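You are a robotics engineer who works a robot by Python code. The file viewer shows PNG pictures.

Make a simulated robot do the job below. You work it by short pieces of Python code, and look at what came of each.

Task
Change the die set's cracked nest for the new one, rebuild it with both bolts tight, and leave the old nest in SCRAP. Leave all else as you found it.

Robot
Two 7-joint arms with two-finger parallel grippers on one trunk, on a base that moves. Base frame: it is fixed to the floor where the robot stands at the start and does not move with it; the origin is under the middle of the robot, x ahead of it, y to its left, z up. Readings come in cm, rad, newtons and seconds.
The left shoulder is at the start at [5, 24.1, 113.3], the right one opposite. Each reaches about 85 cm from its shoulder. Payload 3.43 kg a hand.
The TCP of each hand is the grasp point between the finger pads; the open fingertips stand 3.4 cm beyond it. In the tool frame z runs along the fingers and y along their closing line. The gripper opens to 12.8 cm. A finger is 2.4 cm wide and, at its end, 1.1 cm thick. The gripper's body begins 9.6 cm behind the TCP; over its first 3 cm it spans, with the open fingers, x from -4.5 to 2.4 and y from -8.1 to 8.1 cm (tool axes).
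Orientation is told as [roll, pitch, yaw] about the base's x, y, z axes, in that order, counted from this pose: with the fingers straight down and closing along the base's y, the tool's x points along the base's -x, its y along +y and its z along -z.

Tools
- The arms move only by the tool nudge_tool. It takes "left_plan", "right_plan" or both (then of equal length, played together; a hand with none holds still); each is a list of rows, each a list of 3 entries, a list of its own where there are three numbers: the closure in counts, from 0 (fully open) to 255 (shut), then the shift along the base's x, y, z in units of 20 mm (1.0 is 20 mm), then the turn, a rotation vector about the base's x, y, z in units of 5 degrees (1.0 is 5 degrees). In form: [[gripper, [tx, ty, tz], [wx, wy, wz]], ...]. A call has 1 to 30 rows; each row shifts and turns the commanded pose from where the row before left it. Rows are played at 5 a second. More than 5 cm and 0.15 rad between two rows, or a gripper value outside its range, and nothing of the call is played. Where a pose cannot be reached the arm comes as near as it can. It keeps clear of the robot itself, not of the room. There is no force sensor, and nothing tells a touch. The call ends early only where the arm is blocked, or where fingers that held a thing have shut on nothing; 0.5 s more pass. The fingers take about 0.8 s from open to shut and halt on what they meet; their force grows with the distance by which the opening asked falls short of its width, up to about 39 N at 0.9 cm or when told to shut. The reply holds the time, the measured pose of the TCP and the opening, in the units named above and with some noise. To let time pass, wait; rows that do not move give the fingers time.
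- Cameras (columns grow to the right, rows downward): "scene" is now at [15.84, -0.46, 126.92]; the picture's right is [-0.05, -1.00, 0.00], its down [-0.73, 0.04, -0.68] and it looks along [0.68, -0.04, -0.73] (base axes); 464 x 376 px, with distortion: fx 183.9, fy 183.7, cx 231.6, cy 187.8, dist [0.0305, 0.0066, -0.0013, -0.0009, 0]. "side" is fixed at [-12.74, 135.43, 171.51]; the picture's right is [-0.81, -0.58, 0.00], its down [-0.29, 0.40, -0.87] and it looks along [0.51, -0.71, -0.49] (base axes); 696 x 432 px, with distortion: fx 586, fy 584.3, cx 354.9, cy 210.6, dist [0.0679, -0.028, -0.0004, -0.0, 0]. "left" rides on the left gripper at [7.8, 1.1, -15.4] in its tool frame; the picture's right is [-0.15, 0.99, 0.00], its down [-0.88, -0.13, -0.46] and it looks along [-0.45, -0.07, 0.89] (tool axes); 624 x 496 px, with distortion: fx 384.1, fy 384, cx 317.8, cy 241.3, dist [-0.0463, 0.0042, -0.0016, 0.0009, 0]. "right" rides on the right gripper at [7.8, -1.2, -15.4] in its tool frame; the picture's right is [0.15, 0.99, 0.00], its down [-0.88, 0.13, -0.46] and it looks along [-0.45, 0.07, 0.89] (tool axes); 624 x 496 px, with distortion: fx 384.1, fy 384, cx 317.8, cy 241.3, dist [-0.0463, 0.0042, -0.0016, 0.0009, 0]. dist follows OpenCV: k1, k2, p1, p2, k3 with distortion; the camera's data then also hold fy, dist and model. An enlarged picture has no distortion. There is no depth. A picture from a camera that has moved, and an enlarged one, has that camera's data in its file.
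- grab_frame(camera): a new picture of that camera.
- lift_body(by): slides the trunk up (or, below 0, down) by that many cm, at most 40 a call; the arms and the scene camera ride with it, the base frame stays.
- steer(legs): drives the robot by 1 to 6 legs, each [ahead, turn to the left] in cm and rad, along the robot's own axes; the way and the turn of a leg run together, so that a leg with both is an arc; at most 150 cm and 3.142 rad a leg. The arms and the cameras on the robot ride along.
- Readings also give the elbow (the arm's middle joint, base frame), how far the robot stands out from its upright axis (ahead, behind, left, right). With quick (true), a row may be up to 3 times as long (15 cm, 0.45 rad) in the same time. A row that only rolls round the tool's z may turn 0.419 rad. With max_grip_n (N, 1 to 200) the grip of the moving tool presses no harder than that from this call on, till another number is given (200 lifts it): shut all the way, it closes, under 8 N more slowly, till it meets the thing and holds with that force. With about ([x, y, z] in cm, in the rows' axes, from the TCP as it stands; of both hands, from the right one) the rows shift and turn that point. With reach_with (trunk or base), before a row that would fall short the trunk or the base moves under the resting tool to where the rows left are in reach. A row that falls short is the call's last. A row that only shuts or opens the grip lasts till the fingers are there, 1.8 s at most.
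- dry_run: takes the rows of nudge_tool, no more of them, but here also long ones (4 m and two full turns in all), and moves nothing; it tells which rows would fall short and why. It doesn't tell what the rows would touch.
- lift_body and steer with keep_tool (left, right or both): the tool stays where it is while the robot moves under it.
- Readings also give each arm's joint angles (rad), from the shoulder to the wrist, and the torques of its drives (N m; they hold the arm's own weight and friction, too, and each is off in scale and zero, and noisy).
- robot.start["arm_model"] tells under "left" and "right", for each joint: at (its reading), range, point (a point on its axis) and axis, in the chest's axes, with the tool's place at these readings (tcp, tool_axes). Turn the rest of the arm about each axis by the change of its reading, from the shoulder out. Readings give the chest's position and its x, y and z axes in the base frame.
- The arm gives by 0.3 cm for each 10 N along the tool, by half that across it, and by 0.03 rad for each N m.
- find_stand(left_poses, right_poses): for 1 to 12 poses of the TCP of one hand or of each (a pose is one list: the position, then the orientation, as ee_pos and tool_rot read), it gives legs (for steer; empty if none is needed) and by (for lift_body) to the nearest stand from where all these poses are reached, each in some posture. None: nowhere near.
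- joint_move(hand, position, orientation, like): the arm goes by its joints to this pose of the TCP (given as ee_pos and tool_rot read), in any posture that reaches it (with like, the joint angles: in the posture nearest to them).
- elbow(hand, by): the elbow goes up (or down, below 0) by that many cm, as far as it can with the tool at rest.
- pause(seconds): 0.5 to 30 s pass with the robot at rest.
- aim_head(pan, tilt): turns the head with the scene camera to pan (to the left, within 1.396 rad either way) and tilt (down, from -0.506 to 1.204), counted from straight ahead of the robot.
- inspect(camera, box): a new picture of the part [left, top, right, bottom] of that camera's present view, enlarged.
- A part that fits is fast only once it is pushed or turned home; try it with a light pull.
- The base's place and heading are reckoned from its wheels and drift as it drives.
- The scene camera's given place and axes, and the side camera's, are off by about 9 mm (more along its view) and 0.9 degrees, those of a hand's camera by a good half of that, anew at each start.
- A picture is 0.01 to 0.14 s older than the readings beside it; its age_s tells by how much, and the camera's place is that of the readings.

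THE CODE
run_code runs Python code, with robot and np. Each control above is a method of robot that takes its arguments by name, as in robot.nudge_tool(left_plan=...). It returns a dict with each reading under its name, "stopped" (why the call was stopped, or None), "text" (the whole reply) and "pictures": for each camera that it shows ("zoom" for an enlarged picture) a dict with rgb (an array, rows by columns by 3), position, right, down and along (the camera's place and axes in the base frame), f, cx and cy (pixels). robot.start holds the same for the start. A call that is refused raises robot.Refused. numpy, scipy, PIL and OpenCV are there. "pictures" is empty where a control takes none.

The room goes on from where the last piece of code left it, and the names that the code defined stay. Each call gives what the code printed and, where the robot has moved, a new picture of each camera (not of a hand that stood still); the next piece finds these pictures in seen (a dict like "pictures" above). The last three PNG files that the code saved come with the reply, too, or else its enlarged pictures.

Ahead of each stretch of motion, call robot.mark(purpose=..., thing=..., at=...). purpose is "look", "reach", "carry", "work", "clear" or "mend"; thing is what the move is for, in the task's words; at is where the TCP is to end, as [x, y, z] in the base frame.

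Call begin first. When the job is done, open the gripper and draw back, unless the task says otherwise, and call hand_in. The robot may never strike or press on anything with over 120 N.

Request:
begin()

```text
The code runs in /workdir/runs/start0.
t: 0.0
left_ee_pos: [27.66, 12.86, 103.43]
left_tool_rot: [-0.002, 0.002, -0.001]
left_opening: 12.78
left_joint angles: [1.913, 0.698, -1.365, 2.293, -1.087, 1.702, -1.485]
left_joint torques: [9.37, -0.44, 4.8, -2.56, 0.03, 0.06, 0.02]
left_elbow: [28.47, 42.53, 122.29]
right_ee_pos: [34.11, -14.84, 99.86]
right_tool_rot: [0.002, -0.001, 0.0]
right_opening: 12.82
right_joint angles: [1.445, 0.67, -1.061, 2.161, -1.407, 1.981, -1.642]
right_joint torques: [11.82, 0.34, 3.87, -0.69, 0.08, -0.01, 0.01]
right_elbow: [30.4, -41.82, 110.99]
trunk travel left (down, up): [-30.5, 9.6]
robot x, y, heading: [-0.05, -0.24, 0.005]
stands out: [38.7, 28.0, 48.9, 48.9]
chest position: [0.0, -0.12, 113.43]
chest axes: [[1.0, 0.0, 0.0], [0.0, 1.0, 0.0], [0.0, 0.0, 1.0]]
head pan, tilt: [-0.052, 0.819]
at 0 s; pictures: scene, right, left, side
```

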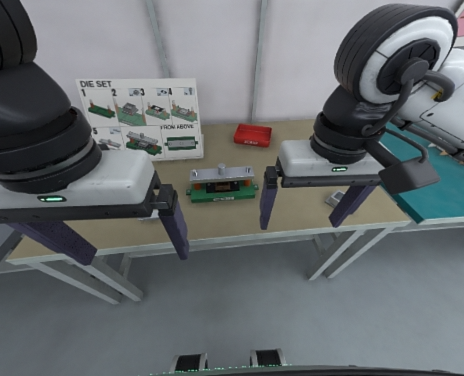

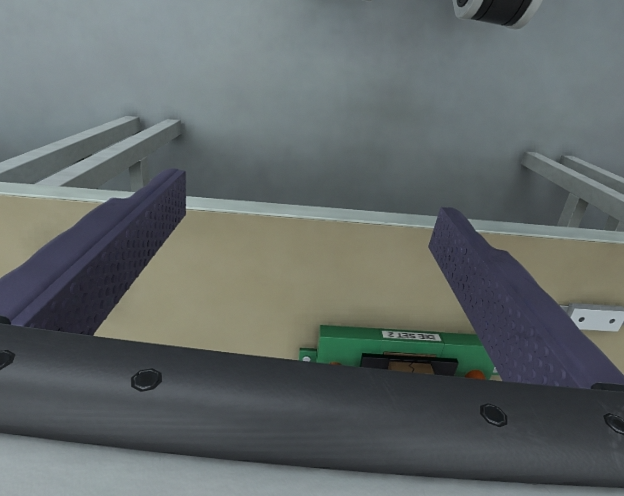

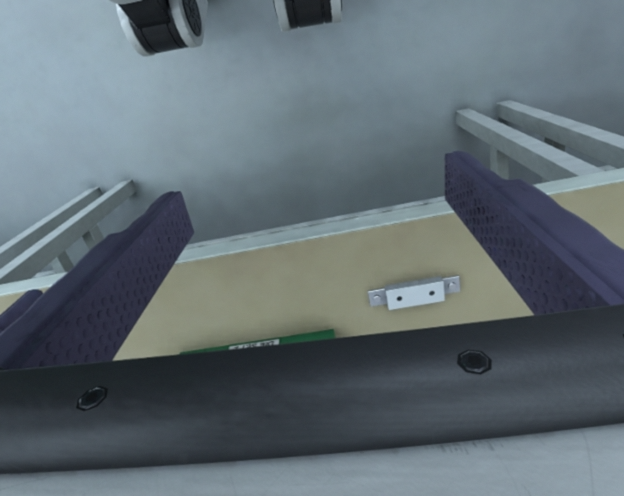

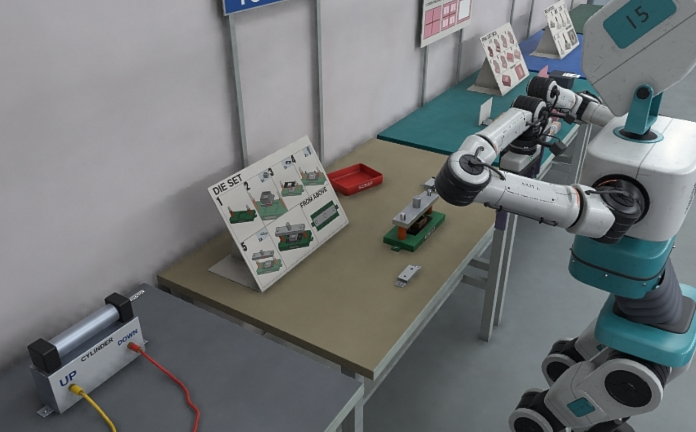

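```python
from PIL import Image
def save(p,name):
    Image.fromarray(p['rgb']).save(name)
def insp(cam,box,name):
    r=robot.inspect(camera=cam,box=box)
    p=r['pictures']['zoom']
    save(p,name)
    return p
print(robot.start.keys())
print(robot.start['arm_model'])
z1=insp('scene',[70,70,210,170],'a.png')
z2=insp('side',[195,125,360,300],'b.png')
z3=insp('scene',[180,150,265,215],'c.png')
print({k:v for k,v in z1.items() if k!='rgb'}, z1['rgb'].shape)
```

```text
dict_keys(['stopped', 'text', 't', 'left_ee_pos', 'left_tool_rot', 'left_opening', 'left_joint angles', 'left_joint torques', 'left_elbow', 'right_ee_pos', 'right_tool_rot', 'right_opening', 'right_joint angles', 'right_joint torques', 'right_elbow', 'trunk travel left (down, up)', 'robot x, y, heading', 'stands out', 'chest position', 'chest axes', 'head pan, tilt', 'pictures', 'arm_model'])
{'left': {'at': [1.91306, 0.69883, -1.3652, 2.29406, -1.08734, 1.70222, -1.4858], 'range': [[-1.15192, 2.96706], [-0.40143, 2.56563], [-2.56563, 2.56563], [0.03491, 2.51327], [-2.86234, 2.86234], [-2.00713, 2.00713], [-3.00197, 3.00197]], 'point': [[5.0, 17.67, 0.0], [5.0, 24.11, 0.0], [11.71, 30.1, 2.39], [28.41, 42.56, 8.77], [29.38, 33.05, 10.97], [27.66, 12.9, 13.67], [27.66, 12.9, 8.17]], 'axis': [[0.0, -1.0, 0.0], [-0.3357, 0.0, 0.942], [-0.7212, -0.6433, -0.257], [0.4523, -0.1563, -0.8781], [0.084, 0.9876, -0.1325], [0.9964, -0.0848, -0.0011], [0.0012, 0.0013, 1.0]], 'slides': [False, False, False, False, False, False, False], 'tcp': [27.64, 12.87, -9.93], 'tool_axes': [[-1.0, 0.0, 0.0012], [0.0, 1.0, -0.0013], [-0.0012, -0.0013, -1.0]]}, 'right': {'at': [1.44443, 0.67021, -1.06081, 2.16142, -1.40708, 1.98077, -1.64235], 'range': [[-1.15192, 2.96706], [-0.40143, 2.56563], [-2.56563, 2.56563], [0.03491, 2.51327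], [-2.86234, 2.86234], [-2.00713, 2.00713], [-3.00197, 3.00197]], 'point': [[5.0, -17.68, 0.0], [5.0, -24.12, 0.0], [12.23, -29.89, -0.92], [30.3, -42.0, -2.23], [32.88, -33.5, 1.91], [34.2, -14.85, 10.08], [34.21, -14.84, 4.58]], 'axis': [[0.0, -1.0, 0.0], [-0.126, 0.0, -0.992], [0.7774, -0.6212, -0.0988], [-0.1908, -0.3826, 0.904], [0.0649, 0.914, 0.4005], [-0.9975, 0.0709, -0.0002], [0.0004, 0.002, -1.0]], 'slides': [False, False, False, False, False, False, False], 'tcp': [34.21, -14.81, -13.52], 'tool_axes': [[-1.0, -0.0006, -0.0004], [-0.0006, 1.0, 0.002], [0.0004, 0.002, -1.0]]}}
{'position': array([ 15.84,  -0.46, 126.92]), 'right': array([-0.0522, -0.9986,  0.    ]), 'down': array([-0.729 ,  0.0381, -0.6834]), 'along': array([ 0.6825, -0.0357, -0.73  ]), 'f': 627.9, 'cx': 536.2, 'cy': 417.3, 'age_s': 0.039} (380, 464, 3)
at 0 s; pictures: a.png, b.png, c.png
```

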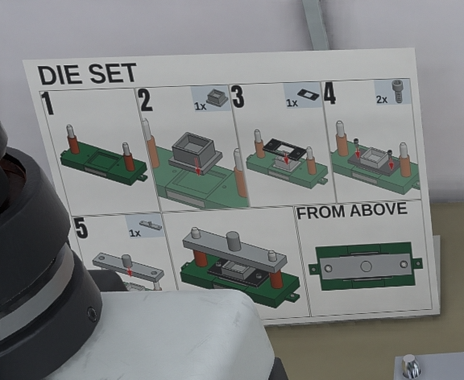

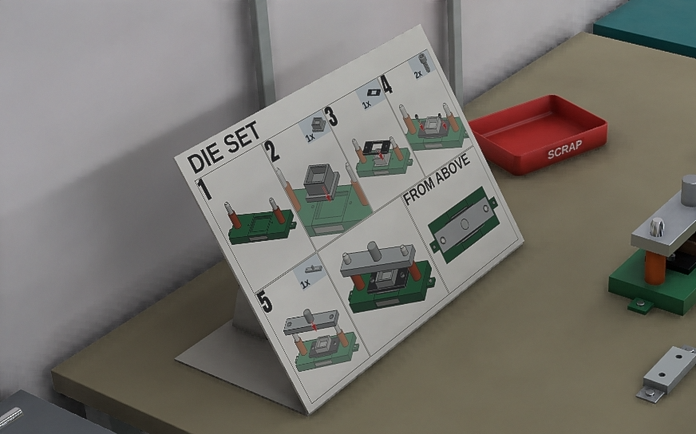

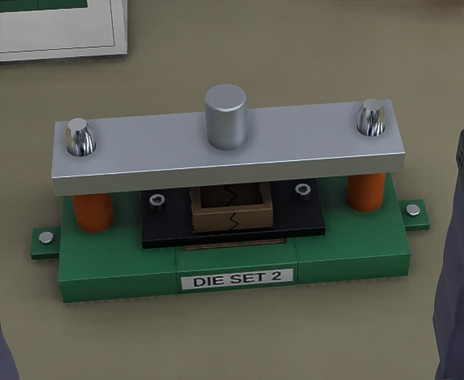

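```python
z1=insp('scene',[108,84,168,132],'a.png')
z2=insp('scene',[140,84,200,132],'b.png')
z3=insp('scene',[310,175,370,220],'c.png')
```

```text
at 0 s; pictures: a.png, b.png, c.png
```

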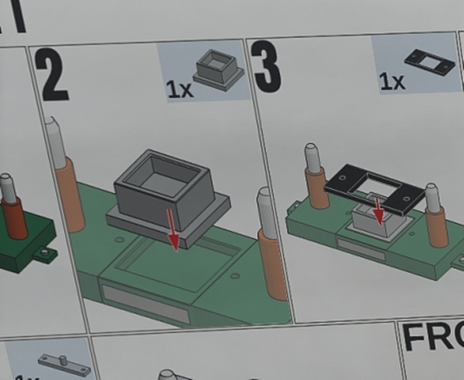

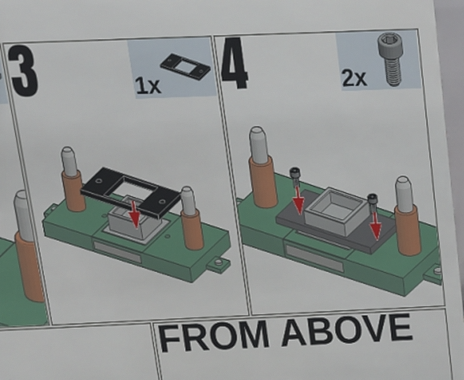

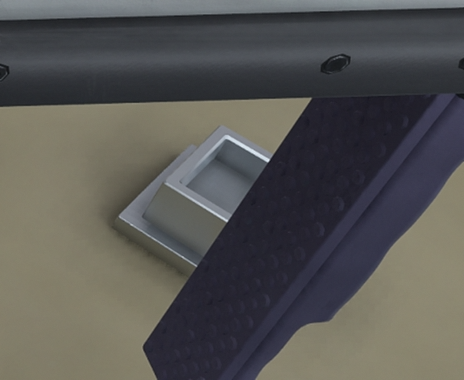

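```python
z1=insp('side',[360,170,476,262],'a.png')
z2=insp('side',[370,240,450,300],'b.png')
z3=insp('left',[350,250,480,340],'c.png')
```

```text
at 0 s; pictures: a.png, b.png, c.png
```

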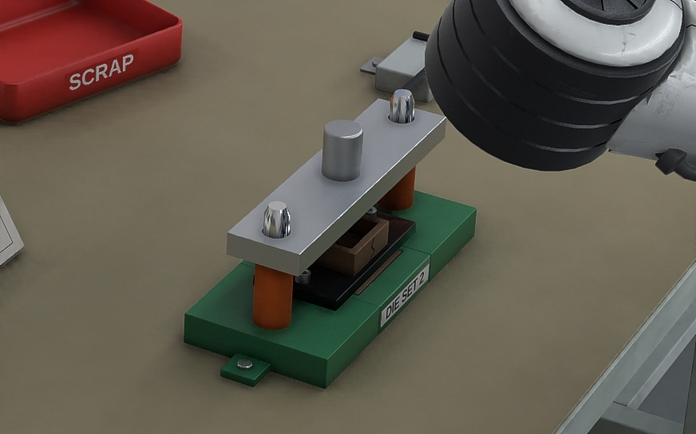

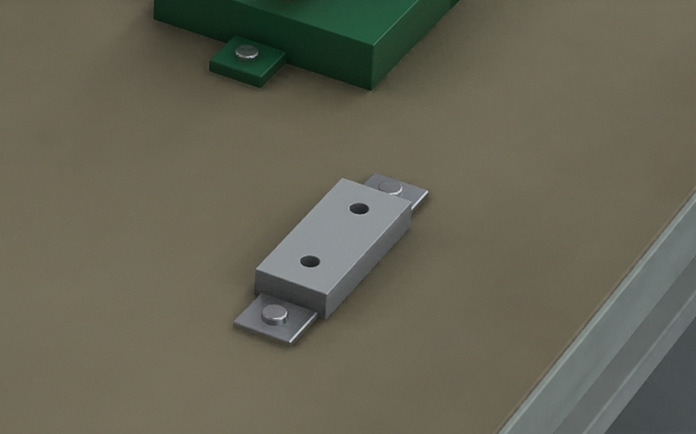

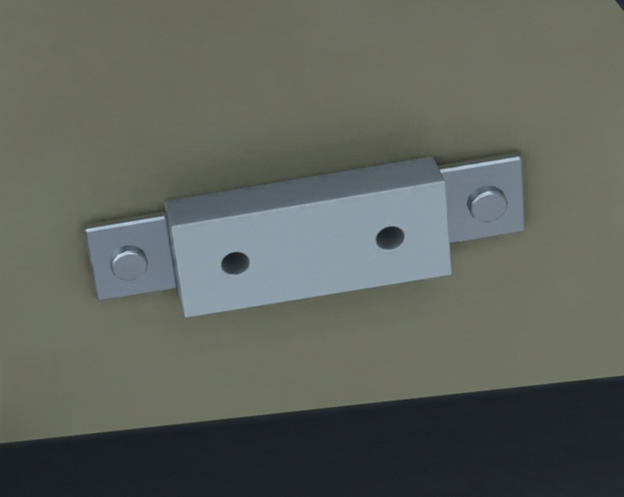

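```python
z1=insp('side',[405,165,465,205],'a.png')
z2=insp('scene',[225,110,345,205],'b.png')
z3=insp('right',[290,300,510,400],'c.png')
```

```text
at 0 s; pictures: a.png, b.png, c.png
```

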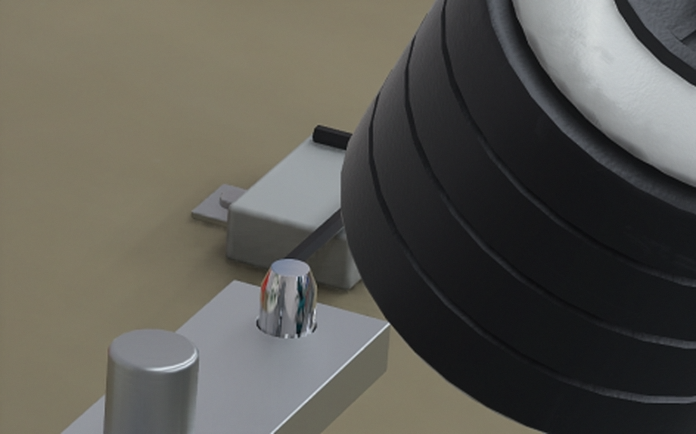

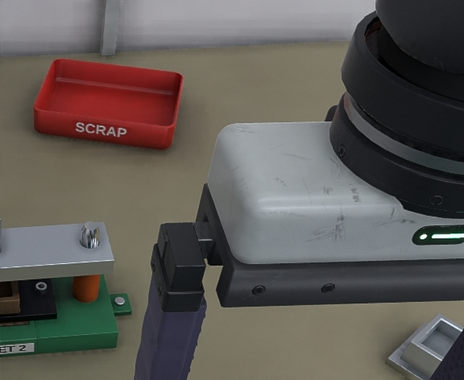

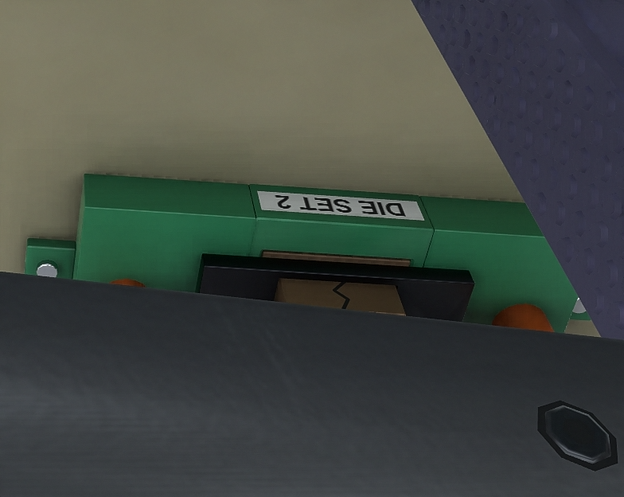

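```python
import cv2
from scipy.spatial.transform import Rotation as Rot
def ray(p,u,v):
    if 'dist' in p and p['dist'] is not None:
        K=np.array([[p['f'],0,p['cx']],[0,p.get('fy',p['f']),p['cy']],[0,0,1.]])
        x,y=cv2.undistortPoints(np.array([[[u,v]]],float),K,np.array(p['dist'],float))[0,0]
    else:
        x=(u-p['cx'])/p['f']; y=(v-p['cy'])/p.get('fy',p['f'])
    d=np.array(p['along'])+x*np.array(p['right'])+y*np.array(p['down'])
    return np.array(p['position'],float), d/np.linalg.norm(d)
def proj(p,P):
    q=np.array(P,float)-np.array(p['position'])
    x=q@np.array(p['right'])/(q@np.array(p['along'])); y=q@np.array(p['down'])/(q@np.array(p['along']))
    if 'dist' in p and p['dist'] is not None:
        k1,k2,p1,p2,k3=p['dist']; r2=x*x+y*y; s=1+k1*r2+k2*r2*r2+k3*r2**3
        x,y=x*s+2*p1*x*y+p2*(r2+2*x*x), y*s+p1*(r2+2*y*y)+2*p2*x*y
    return np.array([p['cx']+p['f']*x,p['cy']+p.get('fy',p['f'])*y])
def atz(p,u,v,z):
    o,d=ray(p,u,v); return o+d*(z-o[2])/d[2]
def tri(*obs):
    A=np.zeros((3,3));b=np.zeros(3);rs=[]
    for p,u,v in obs:
        o,d=ray(p,u,v); M=np.eye(3)-np.outer(d,d); A+=M;b+=M@o; rs.append((o,M))
    X=np.linalg.solve(A,b)
    return X.round(2),[round(float(np.linalg.norm(M@(X-o))),2) for o,M in rs]
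np.set_printoptions(suppress=True,precision=3,linewidth=150)
print({k:v for k,v in robot.start['pictures']['scene'].items() if k!='rgb'})
sc=insp('scene',[180,150,265,215],'a.png')
sd=insp('side',[360,170,476,262],'b.png')
rt=insp('right',[290,300,510,400],'c.png')
print('knob top',tri((sc,225,96),(sd,342,130)))
print('left post top',tri((sc,78,124),(sd,276,206)))
print('right post top',tri((sc,373,104),(sd,402,93)))
print('base front-left top',tri((sc,59,282),(sd,327,359)))
print('base front-left bottom',tri((sc,63,303),(sd,325,388)))
print('base front-right top',tri((sc,410,255),(sd,476,209),(rt,81,207)))
print('base front-right bottom',tri((sc,408,275),(sd,474,235),(rt,85,174)))
print('tab L',tri((sc,45,237),(sd,244,364)))
print('tab R',tri((sc,413,209),(rt,46,270)))
print('plate FL top',tri((sc,52,178),(sd,299,255)))
print('plate FR top',tri((sc,405,153),(sd,446,117)))
print('plate BL top',tri((sc,55,122),(sd,228,233)))
print('plate BR top',tri((sc,395,100),(sd,379,98)))
```

```text
{'position': array([ 15.84,  -0.46, 126.92]), 'right': array([-0.052, -0.999,  0.   ]), 'down': array([-0.729,  0.038, -0.683]), 'along': array([ 0.682, -0.036, -0.73 ]), 'f': 183.9, 'cx': 231.6, 'cy': 187.8, 'fy': 183.7, 'dist': array([ 0.03 ,  0.007, -0.001, -0.001,  0.   ]), 'model': 'radial', 'age_s': 0.039}
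knob top (array([61.21,  0.39, 89.55]), [0.38, 0.38])
left post top (array([60.7 ,  9.01, 88.22]), [0.38, 0.38])
right post top (array([61.68, -8.37, 88.26]), [0.47, 0.47])
base front-left top (array([55.5 , 10.9 , 80.18]), [0.35, 0.35])
base front-left bottom (array([55.49, 10.98, 78.14]), [0.33, 0.33])
base front-right top (array([ 56.96, -10.99,  79.86]), [0.57, 0.46, 0.25])
base front-right bottom (array([ 56.85, -10.91,  77.94]), [0.45, 0.47, 0.19])
tab L (array([60.43, 12.49, 78.82]), [0.31, 0.31])
tab R (array([ 63.01, -11.97,  77.24]), [0.19, 0.19])
plate FL top (array([58.06, 10.54, 86.45]), [0.35, 0.35])
plate FR top (array([ 59.2 , -10.09,  86.51]), [0.47, 0.47])
plate BL top (array([62.93, 10.85, 86.47]), [0.35, 0.35])
plate BR top (array([ 64.31, -10.19,  86.3 ]), [0.49, 0.49])
at 0 s; pictures: a.png, b.png, c.png
```

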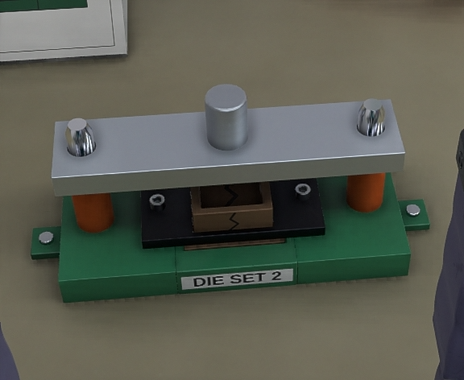

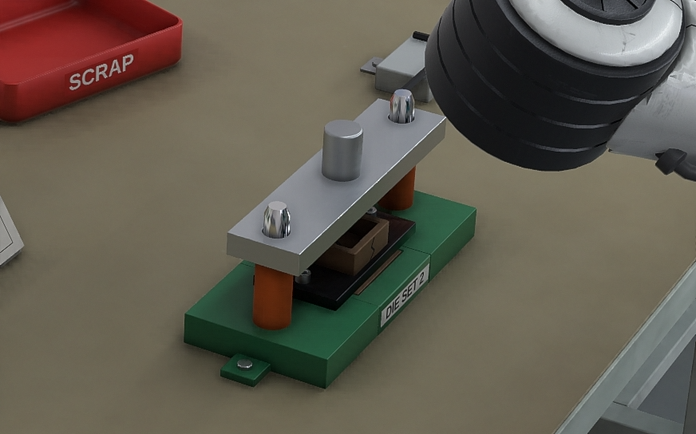

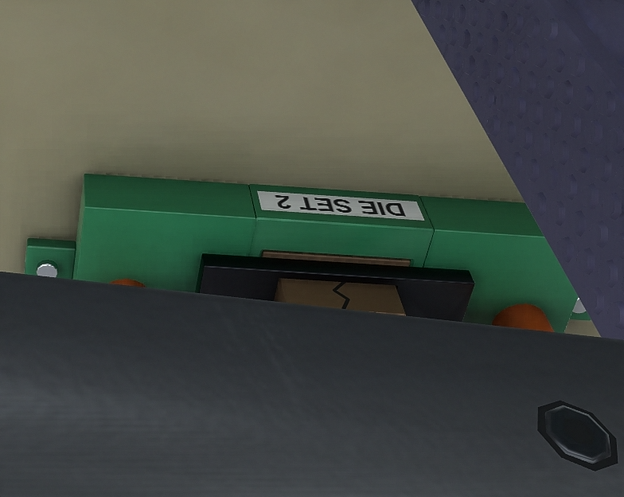

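```python
P=robot.start['pictures']
S=P['scene'];D=P['side'];L=P['left'];Rr=P['right']
zt=78
for n,(p,u,v) in dict(edgeL=(S,10,262),edgeM=(S,220,238),edgeR=(S,408,220),edgeR2=(Rr,186,209),edgeR3=(Rr,430,228),edgeL1=(L,180,260),edgeL2=(L,450,213),
   nest=(S,336,202),scrapFL=(S,234,142),scrapFR=(S,268,147),backR=(S,315,119),cardR=(S,203,158),cardL=(D,262,292),cardR2=(D,349,222),
   holder=(D,408,279),holderL=(L,415,292),keyblock=(D,433,189),scrap=(D,356,185),tFL=(D,374,373),tBL=(D,158,274),tBR=(D,375,139)).items():
    print(n,atz(p,u,v,zt).round(1))
z=insp('side',[480,200,696,432],'a.png')
z=insp('scene',[0,200,464,376],'b.png')
```

```text
edgeL [38.6 54.5 78. ]
edgeM [41.8  1.5 78. ]
edgeR [ 45.2 -55.9  78. ]
edgeR2 [ 43.5 -27.3  78. ]
edgeR3 [42.  -1.4 78. ]
edgeL1 [40.5 -6.3 78. ]
edgeL2 [39.1 26.6 78. ]
nest [ 53.2 -37.6  78. ]
scrapFL [91.2 -5.5 78. ]
scrapFR [ 86.3 -20.9  78. ]
backR [111.1 -51.5  78. ]
cardR [79.7  8.5 78. ]
cardL [78.4 49.6 78. ]
cardR2 [81.2  7.3 78. ]
holder [50.4 22.6 78. ]
holderL [49.5 22.2 78. ]
keyblock [ 70.8 -28.   78. ]
scrap [ 94.4 -15.   78. ]
tFL [38.6 56.5 78. ]
tBL [106.9  59.9  78. ]
tBR [112.6 -54.   78. ]
at 0 s; pictures: a.png, b.png
```

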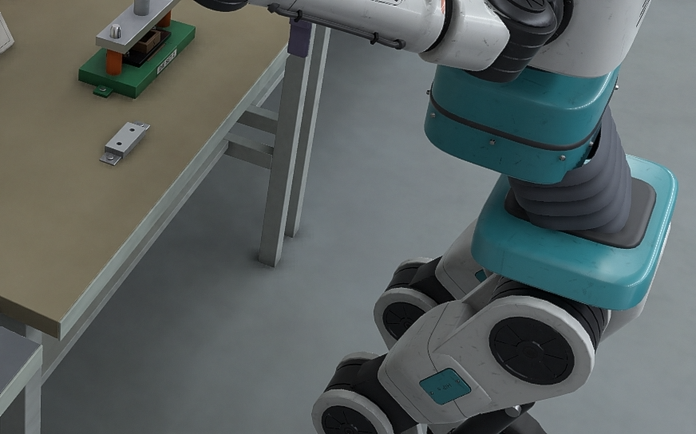

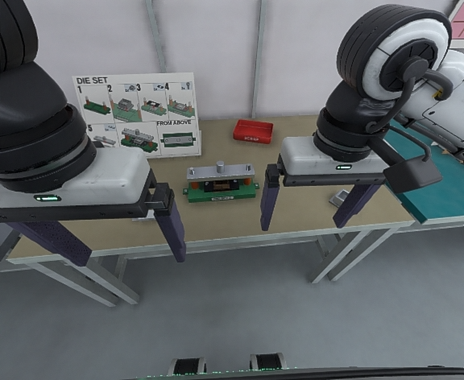

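```python
print('knee L',tri((S,191,355),(L,309,27)), 'knee R',tri((S,266,350),(L,163,52)))
# front of hip/chest from side picture on plane y=+12
def aty(p,u,v,y):
    o,d=ray(p,u,v); return o+d*(y-o[1])/d[1]
for n,(u,v) in dict(chest=(570,265),hip=(594,328),hipc=(620,352),knee=(510,425)).items():
    print(n,[aty(D,u,v,y).round(1) for y in (-10,0,10)])
AM=robot.start['arm_model']
def fk(hand,q):
    m=AM[hand]; R=np.eye(3); t=np.zeros(3); pts=[]
    for i in range(7):
        a=np.array(m['axis'][i]);a=a/np.linalg.norm(a);p=np.array(m['point'][i])
        pts.append(R@p+t)
        Ri=Rot.from_rotvec(a*(q[i]-m['at'][i])).as_matrix()
        t=R@(p-Ri@p)+t; R=R@Ri
    return R@np.array(m['tcp'])+t, R@np.array(m['tool_axes']).T, pts
print(robot.find_stand(left_poses=[[61,0,88,0,0,0],[61,-4.6,83,0,0,0],[64,30,82,0,0,0],[61,0,100,0,0,0]],right_poses=[[61,5,90,0,0,0],[71,-28,82,0,0,0],[53,-38,82,0,0,0]]))
print(robot.find_stand(right_poses=[[94,-15,84,0,0,0]]))
print(robot.find_stand(right_poses=[[93,-15,84,0,-0.5,0]]))
print(robot.find_stand(right_poses=[[93,-15,84,0,-0.3,0]]))
```

```text
knee L (array([17.63, 12.52, 48.08]), [1.12, 1.12]) knee R (array([ 17.49, -10.66,  52.15]), [0.92, 0.92])
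chest [array([ 17.7, -10. ,  77.6]), array([15.6,  0. , 84. ]), array([13.5, 10. , 90.5])]
hip [array([  7.9, -10. ,  59.9]), array([ 6.5,  0. , 67.5]), array([ 5.1, 10. , 75.2])]
hipc [array([  0. , -10. ,  55.2]), array([-0.8,  0. , 63.2]), array([-1.7, 10. , 71.2])]
knee [array([ 26. , -10. ,   7.8]), array([23.4,  0. , 19.1]), array([20.7, 10. , 30.3])]
{'stopped': None, 'text': 'legs: [[22.5, 0.0]]\nby: -10.0', 'legs': [[22.5, 0.0]], 'by': -10.0, 'pictures': {}}
{'stopped': None, 'text': 'legs: [[0.0, -0.588], [27.04, 0.0], [0.0, 2.159]]\nby: 0.0', 'legs': [[0.0, -0.588], [27.04, 0.0], [0.0, 2.159]], 'by': 0.0, 'pictures': {}}
{'stopped': None, 'text': 'legs: [[0.0, 0.321], [23.72, 0.0], [0.0, -0.059]]\nby: 0.0', 'legs': [[0.0, 0.321], [23.72, 0.0], [0.0, -0.059]], 'by': 0.0, 'pictures': {}}
{'stopped': None, 'text': 'legs: [[22.5, 0.0], [0.0, 0.524]]\nby: 0.0', 'legs': [[22.5, 0.0], [0.0, 0.524]], 'by': 0.0, 'pictures': {}}
at 0 s; pictures: scene, side
```

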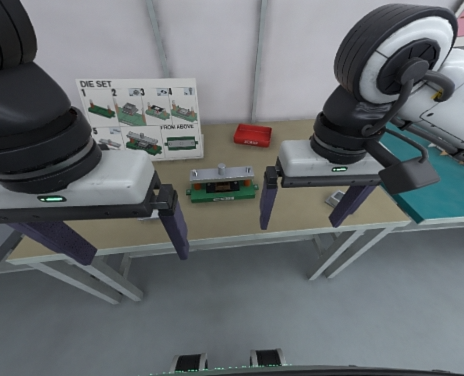

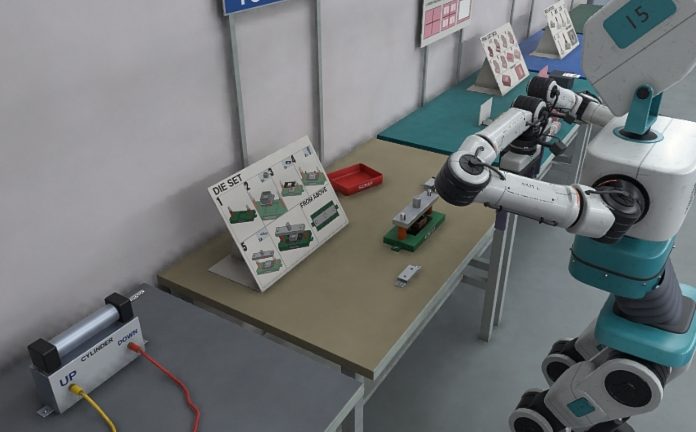

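```python
obs0=dict(sc=sc,sd=sd,rt=rt)
obs0['holderL']=robot.inspect(camera='left',box=[350,250,480,340])['pictures']['zoom']
robot.mark(purpose='reach',thing='die set',at=[48.7,12.9,103.4])
st=robot.steer(legs=[[21,0]])
print(st['text'])
```

```text
t: 1.9
left_ee_pos: [48.1, 12.94, 103.49]
left_tool_rot: [-0.002, 0.002, 0.001]
left_opening: 12.78
left_joint angles: [1.913, 0.698, -1.365, 2.293, -1.087, 1.702, -1.485]
left_joint torques: [9.71, -0.34, 4.85, -2.71, 0.05, 0.07, -0.03]
left_elbow: [48.72, 42.73, 121.94]
right_ee_pos: [54.71, -14.75, 99.72]
right_tool_rot: [0.002, -0.001, 0.002]
right_opening: 12.82
right_joint angles: [1.445, 0.67, -1.061, 2.161, -1.407, 1.981, -1.642]
right_joint torques: [12.06, 0.5, 3.88, -0.09, 0.09, 0.01, 0.04]
right_elbow: [50.98, -41.88, 110.92]
trunk travel left (down, up): [-30.5, 9.6]
robot x, y, heading: [20.52, 0.22, 0.002]
stands out: [38.7, 28.0, 48.9, 48.9]
chest position: [20.5, 0.08, 113.42]
chest axes: [[1.0, 0.0016, -0.0003], [-0.0016, 1.0, 0.0], [0.0003, 0.0, 1.0]]
head pan, tilt: [-0.052, 0.819]
at 2 s; pictures: scene, right, left, side, 024_zoom.png
```

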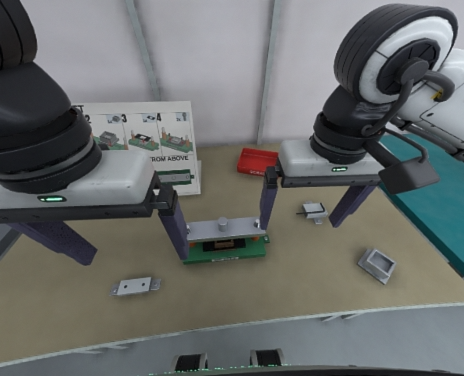

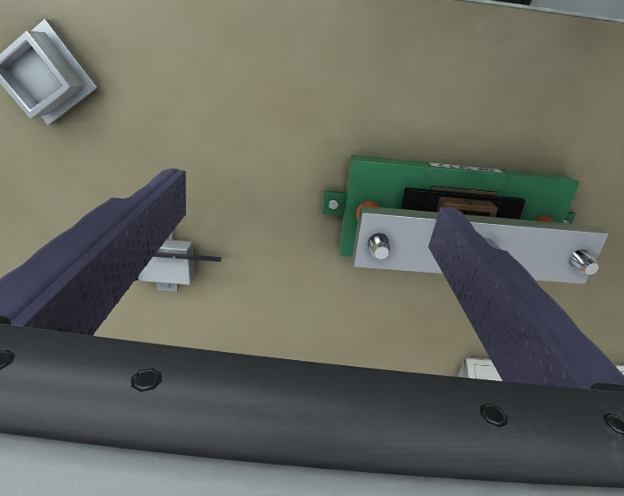

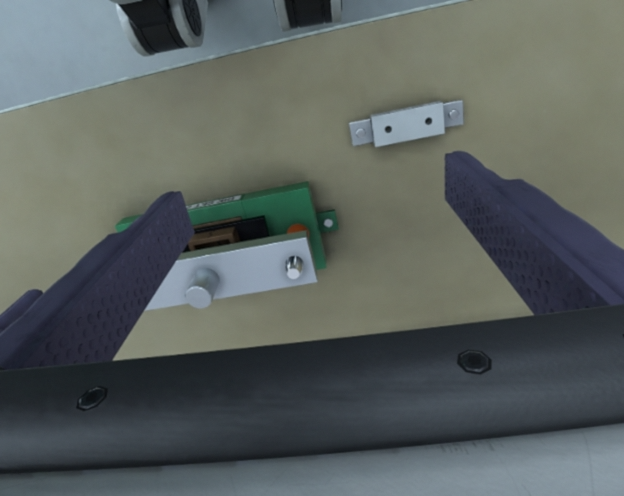

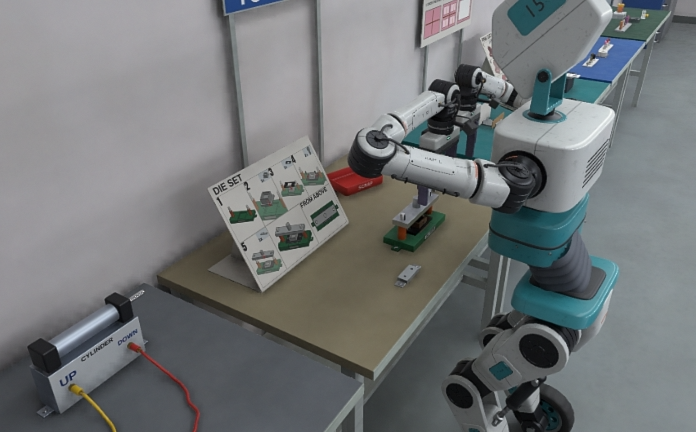

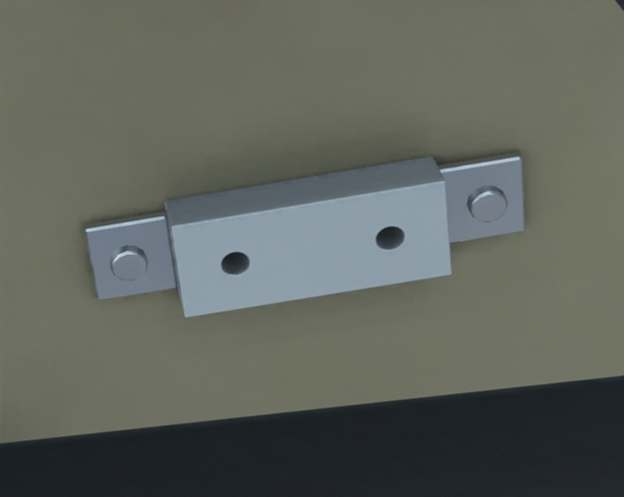

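```python
V1=dict(seen)
k1s=insp('scene',[292,192,340,232],'a.png')
k1r=insp('right',[125,220,230,304],'b.png')
n1r=insp('right',[0,15,140,127],'c.png')
```

```text
at 2 s; pictures: a.png, b.png, c.png
```

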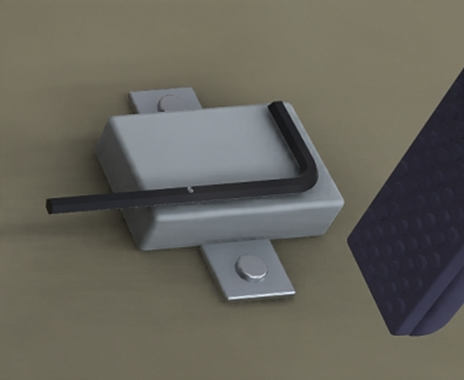

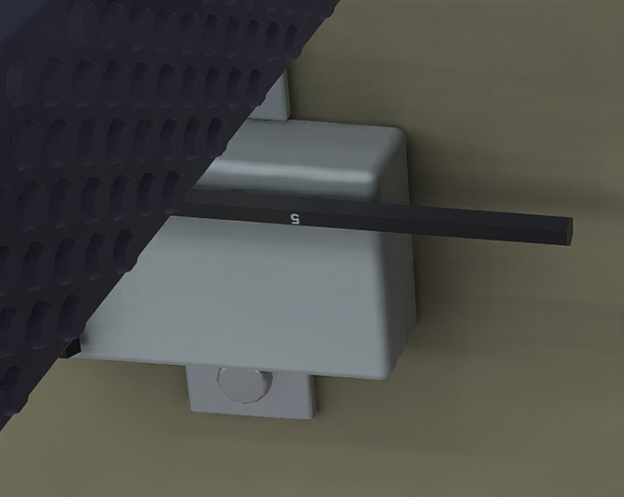

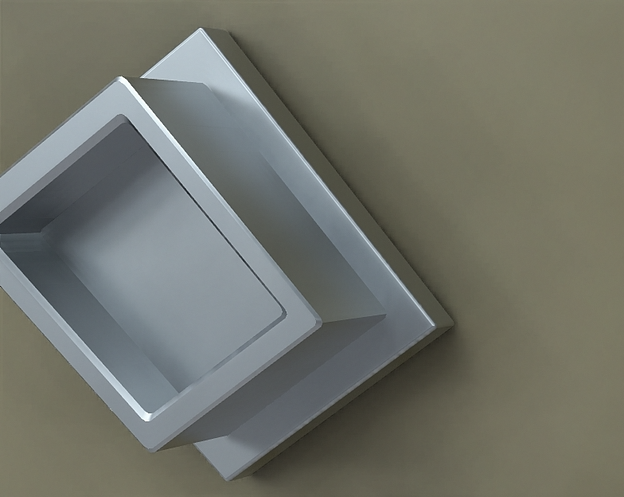

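```python
d1r=insp('right',[315,145,470,275],'a.png')
d2r=insp('right',[465,160,620,290],'b.png')
d1l=insp('left',[175,175,345,315],'c.png')
```

```text
at 2 s; pictures: a.png, b.png, c.png
```

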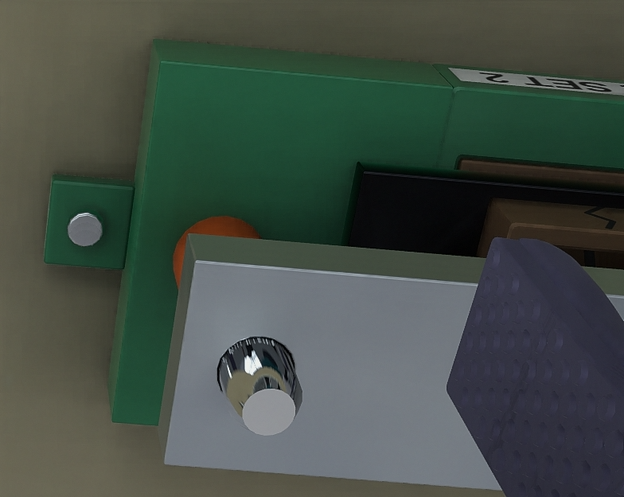

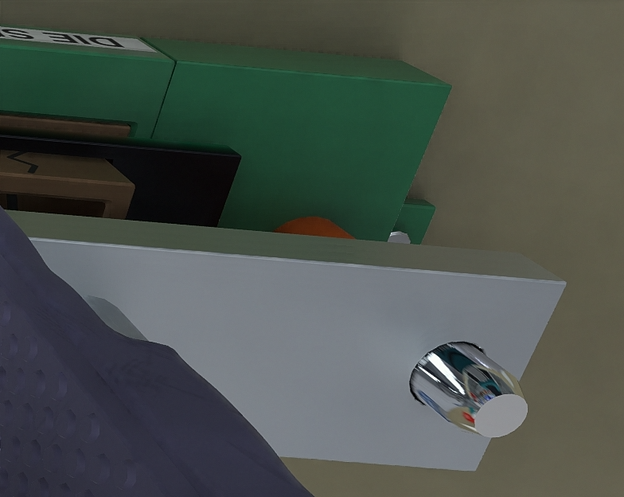

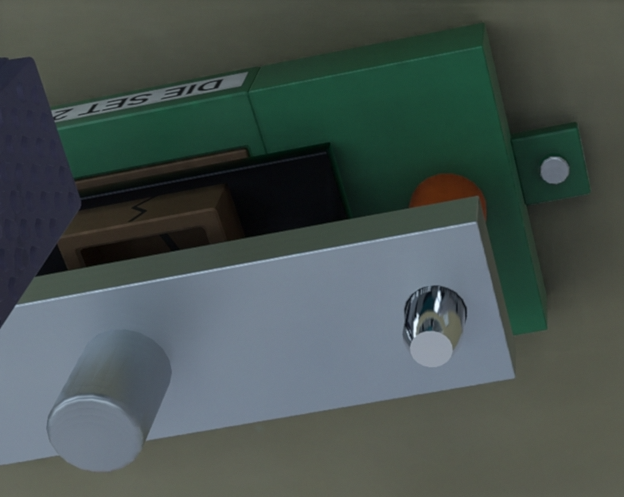

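```python
h1l=insp('left',[345,80,470,170],'a.png')
n1s=insp('scene',[350,242,406,288],'b.png')
d1s=insp('scene',[180,205,276,275],'c.png')
```

```text
at 2 s; pictures: a.png, b.png, c.png
```

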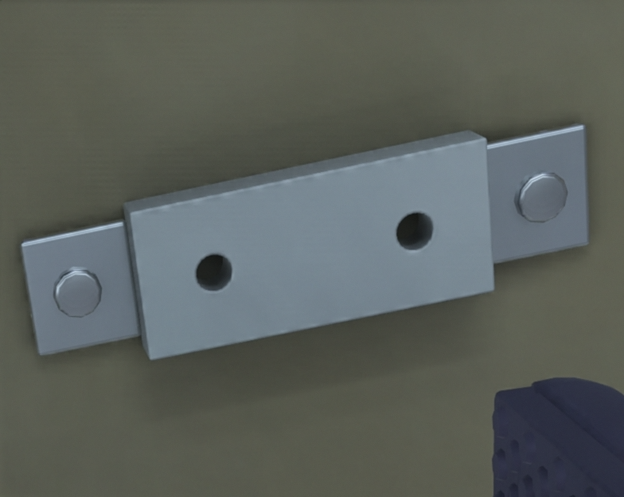

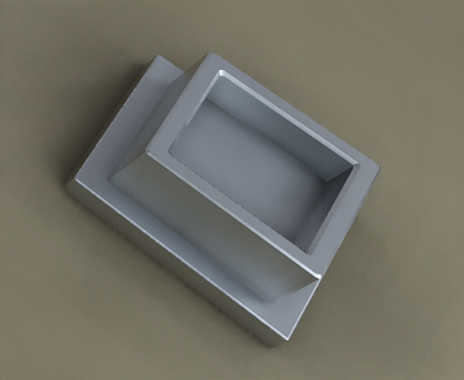

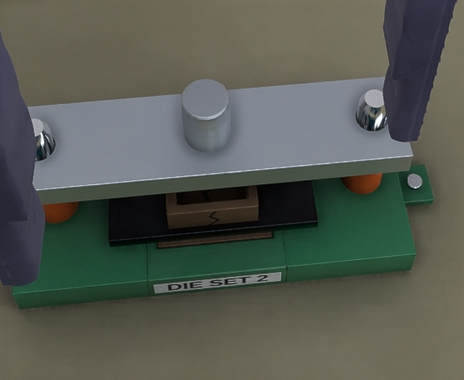

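```python
print('knob top',tri((d1l,95,434),(d1s,205,99)))
print('left post top',tri((d1l,431,349),(d2r,501,415)))
print('right post top',tri((d1r,269,412),(d1s,374,98)))
print('plate FL top',tri((d1l,477,222),(d2r,566,282)))
print('plate BL top',tri((d1l,514,377),(d2r,476,470)))
print('plate FL bot',tri((d1l,477,197),(d2r,522,255)))
print('base FL top',tri((d1l,482,45),(d2r,451,86),(d1s,12,289)))
print('base FR top',tri((d1r,159,62),(d1s,415,254)))
print('base FR bot',tri((d1r,153,40),(d1s,412,270)))
print('tab R',tri((d1r,84.5,230),(d1s,414,181)))
print('clamp FL top',tri((d1l,328,150),(d2r,241,156),(d1s,109,240)))
print('key tip',tri((k1r,570,232),(k1s,49,206)))
print('key short end',tri((k1r,70,350),(k1s,276,103)))
print('nest top corner',tri((n1r,321,323),(n1s,211,53)),tri((n1r,120,77),(n1s,147,152)),tri((n1r,152,451),(n1s,380,165)))
print('nest flange corner',tri((n1r,437,326),(n1s,158,55)),tri((n1r,201,27),(n1s,74,179)))
print('hole1',tri((h1l,213.5,272),(obs0['holderL'],235,262.5)),tri((h1l,415,230.5),(obs0['holderL'],390,237.5)))
for k in ('left','right','scene'): print({a:b for a,b in V1[k].items() if a!='rgb'})
print({a:b for a,b in d1r.items() if a!='rgb'},{a:b for a,b in d2r.items() if a!='rgb'})
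print(repr(st['left_ee_pos']),repr(st['left_tool_rot']))
```

```text
knob top (array([59.16,  0.54, 90.71]), [0.56, 0.56])
left post top (array([59.3 ,  9.12, 88.25]), [0.49, 0.49])
right post top (array([61.57, -8.19, 87.23]), [0.1, 0.1])
plate FL top (array([56.71, 10.74, 86.29]), [0.52, 0.52])
plate BL top (array([61.71, 11.  , 86.38]), [0.5, 0.5])
plate FL bot (array([56.69, 10.72, 84.84]), [0.55, 0.55])
base FL top (array([54.48, 11.07, 80.14]), [1.1, 0.18, 0.94])
base FR top (array([ 56.68, -10.79,  78.54]), [0.3, 0.3])
base FR bot (array([ 56.55, -10.83,  76.73]), [0.27, 0.27])
tab R (array([ 61.99, -11.81,  77.  ]), [0.18, 0.18])
clamp FL top (array([56.77,  5.98, 80.88]), [0.99, 0.27, 0.73])
key tip (array([ 70.76, -23.62,  76.34]), [0.01, 0.01])
key short end (array([ 76.63, -34.74,  74.12]), [0.06, 0.06])
nest top corner (array([ 51.18, -29.23,  92.22]), [0.26, 0.26]) (array([ 48.58, -27.75,  93.83]), [2.26, 2.26]) (array([ 55.04, -42.63,  78.49]), [1.92, 1.92])
nest flange corner (array([ 50.86, -27.31,  92.98]), [0.24, 0.24]) (array([ 47.93, -25.89,  94.44]), [2.67, 2.67])
hole1 (array([48.44, 19.84, 80.41]), [0.06, 0.06]) (array([48.2 , 23.79, 80.48]), [0.07, 0.07])
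{'position': array([ 40.29,  14.09, 118.8 ]), 'right': array([0.144, 0.99 , 0.001]), 'down': array([ 0.882, -0.129,  0.454]), 'along': array([ 0.449, -0.065, -0.891]), 'f': 384.1, 'cx': 317.8, 'cy': 241.3, 'fy': 384.0, 'dist': array([-0.046,  0.004, -0.002,  0.001,  0.   ]), 'model': 'radial', 'age_s': 0.025}
{'position': array([ 47.01, -15.86, 115.15]), 'right': array([-0.15 ,  0.989,  0.003]), 'down': array([0.88 , 0.132, 0.456]), 'along': array([ 0.451,  0.07 , -0.89 ]), 'f': 384.1, 'cx': 317.8, 'cy': 241.3, 'fy': 384.0, 'dist': array([-0.046,  0.004, -0.002,  0.001,  0.   ]), 'model': 'radial', 'age_s': 0.026}
{'position': array([ 36.37,  -0.36, 126.92]), 'right': array([-0.051, -0.999,  0.   ]), 'down': array([-0.729,  0.037, -0.683]), 'along': array([ 0.682, -0.035, -0.73 ]), 'f': 183.9, 'cx': 231.6, 'cy': 187.8, 'fy': 183.7, 'dist': array([ 0.03 ,  0.007, -0.001, -0.001,  0.   ]), 'model': 'radial', 'age_s': 0.052}
{'position': array([ 47.01, -15.86, 115.15]), 'right': array([-0.15 ,  0.989,  0.003]), 'down': array([0.88 , 0.132, 0.456]), 'along': array([ 0.451,  0.07 , -0.89 ]), 'f': 1454.9, 'cx': 26.6, 'cy': 367.5, 'age_s': 0.026} {'position': array([ 47.01, -15.86, 115.15]), 'right': array([-0.15 ,  0.989,  0.003]), 'down': array([0.88 , 0.132, 0.456]), 'along': array([ 0.451,  0.07 , -0.89 ]), 'f': 1425.6, 'cx': -539.3, 'cy': 308.9, 'age_s': 0.026}
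[48.1, 12.94, 103.49] [-0.002, 0.002, 0.001]
at 2 s; pictures: none, as the robot has not moved
```

```python
np.set_printoptions(suppress=True,precision=4,linewidth=160)
for i in range(3):
    r=robot.grab_frame(camera='left'); p=r['pictures']['left']
    print(r.keys() if i==0 else '',r['text'][:300],p['position'],p['along'],p['right'])
fl1=insp('left',[130,170,234,253],'a.png')
fl2=insp('left',[410,135,514,218],'b.png')
fr1=insp('right',[125,150,229,233],'c.png')
fr2=insp('right',[400,190,504,273],'d.png')
def mosaic(ps,name,cols=2):
    ims=[p['rgb'] if isinstance(p,dict) else p for p in ps]
    h=max(i.shape[0] for i in ims);w=max(i.shape[1] for i in ims)
    rows=(len(ims)+cols-1)//cols
    M=np.zeros((rows*h,cols*w,3),np.uint8)
    for k,i in enumerate(ims):
        M[(k//cols)*h:(k//cols)*h+i.shape[0],(k%cols)*w:(k%cols)*w+i.shape[1]]=i
    Image.fromarray(M).save(name); return h,w
import os
for f in 'abcd': os.remove(f+'.png')
print(mosaic([fl1,fl2],'m1.png'),mosaic([fr1,fr2],'m2.png'))
```

```text
dict_keys(['stopped', 'text', 'taken', 'pictures']) taken [ 40.29  14.09 118.8 ] [ 0.4492 -0.0648 -0.8911] [0.1443 0.9896 0.0008]
 taken [ 40.29  14.09 118.8 ] [ 0.4492 -0.0648 -0.8911] [0.1443 0.9896 0.0008]
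 taken [ 40.29  14.09 118.8 ] [ 0.4492 -0.0648 -0.8911] [0.1443 0.9896 0.0008]
(497, 624) (497, 624)
at 2 s; pictures: m1.png, m2.png
```

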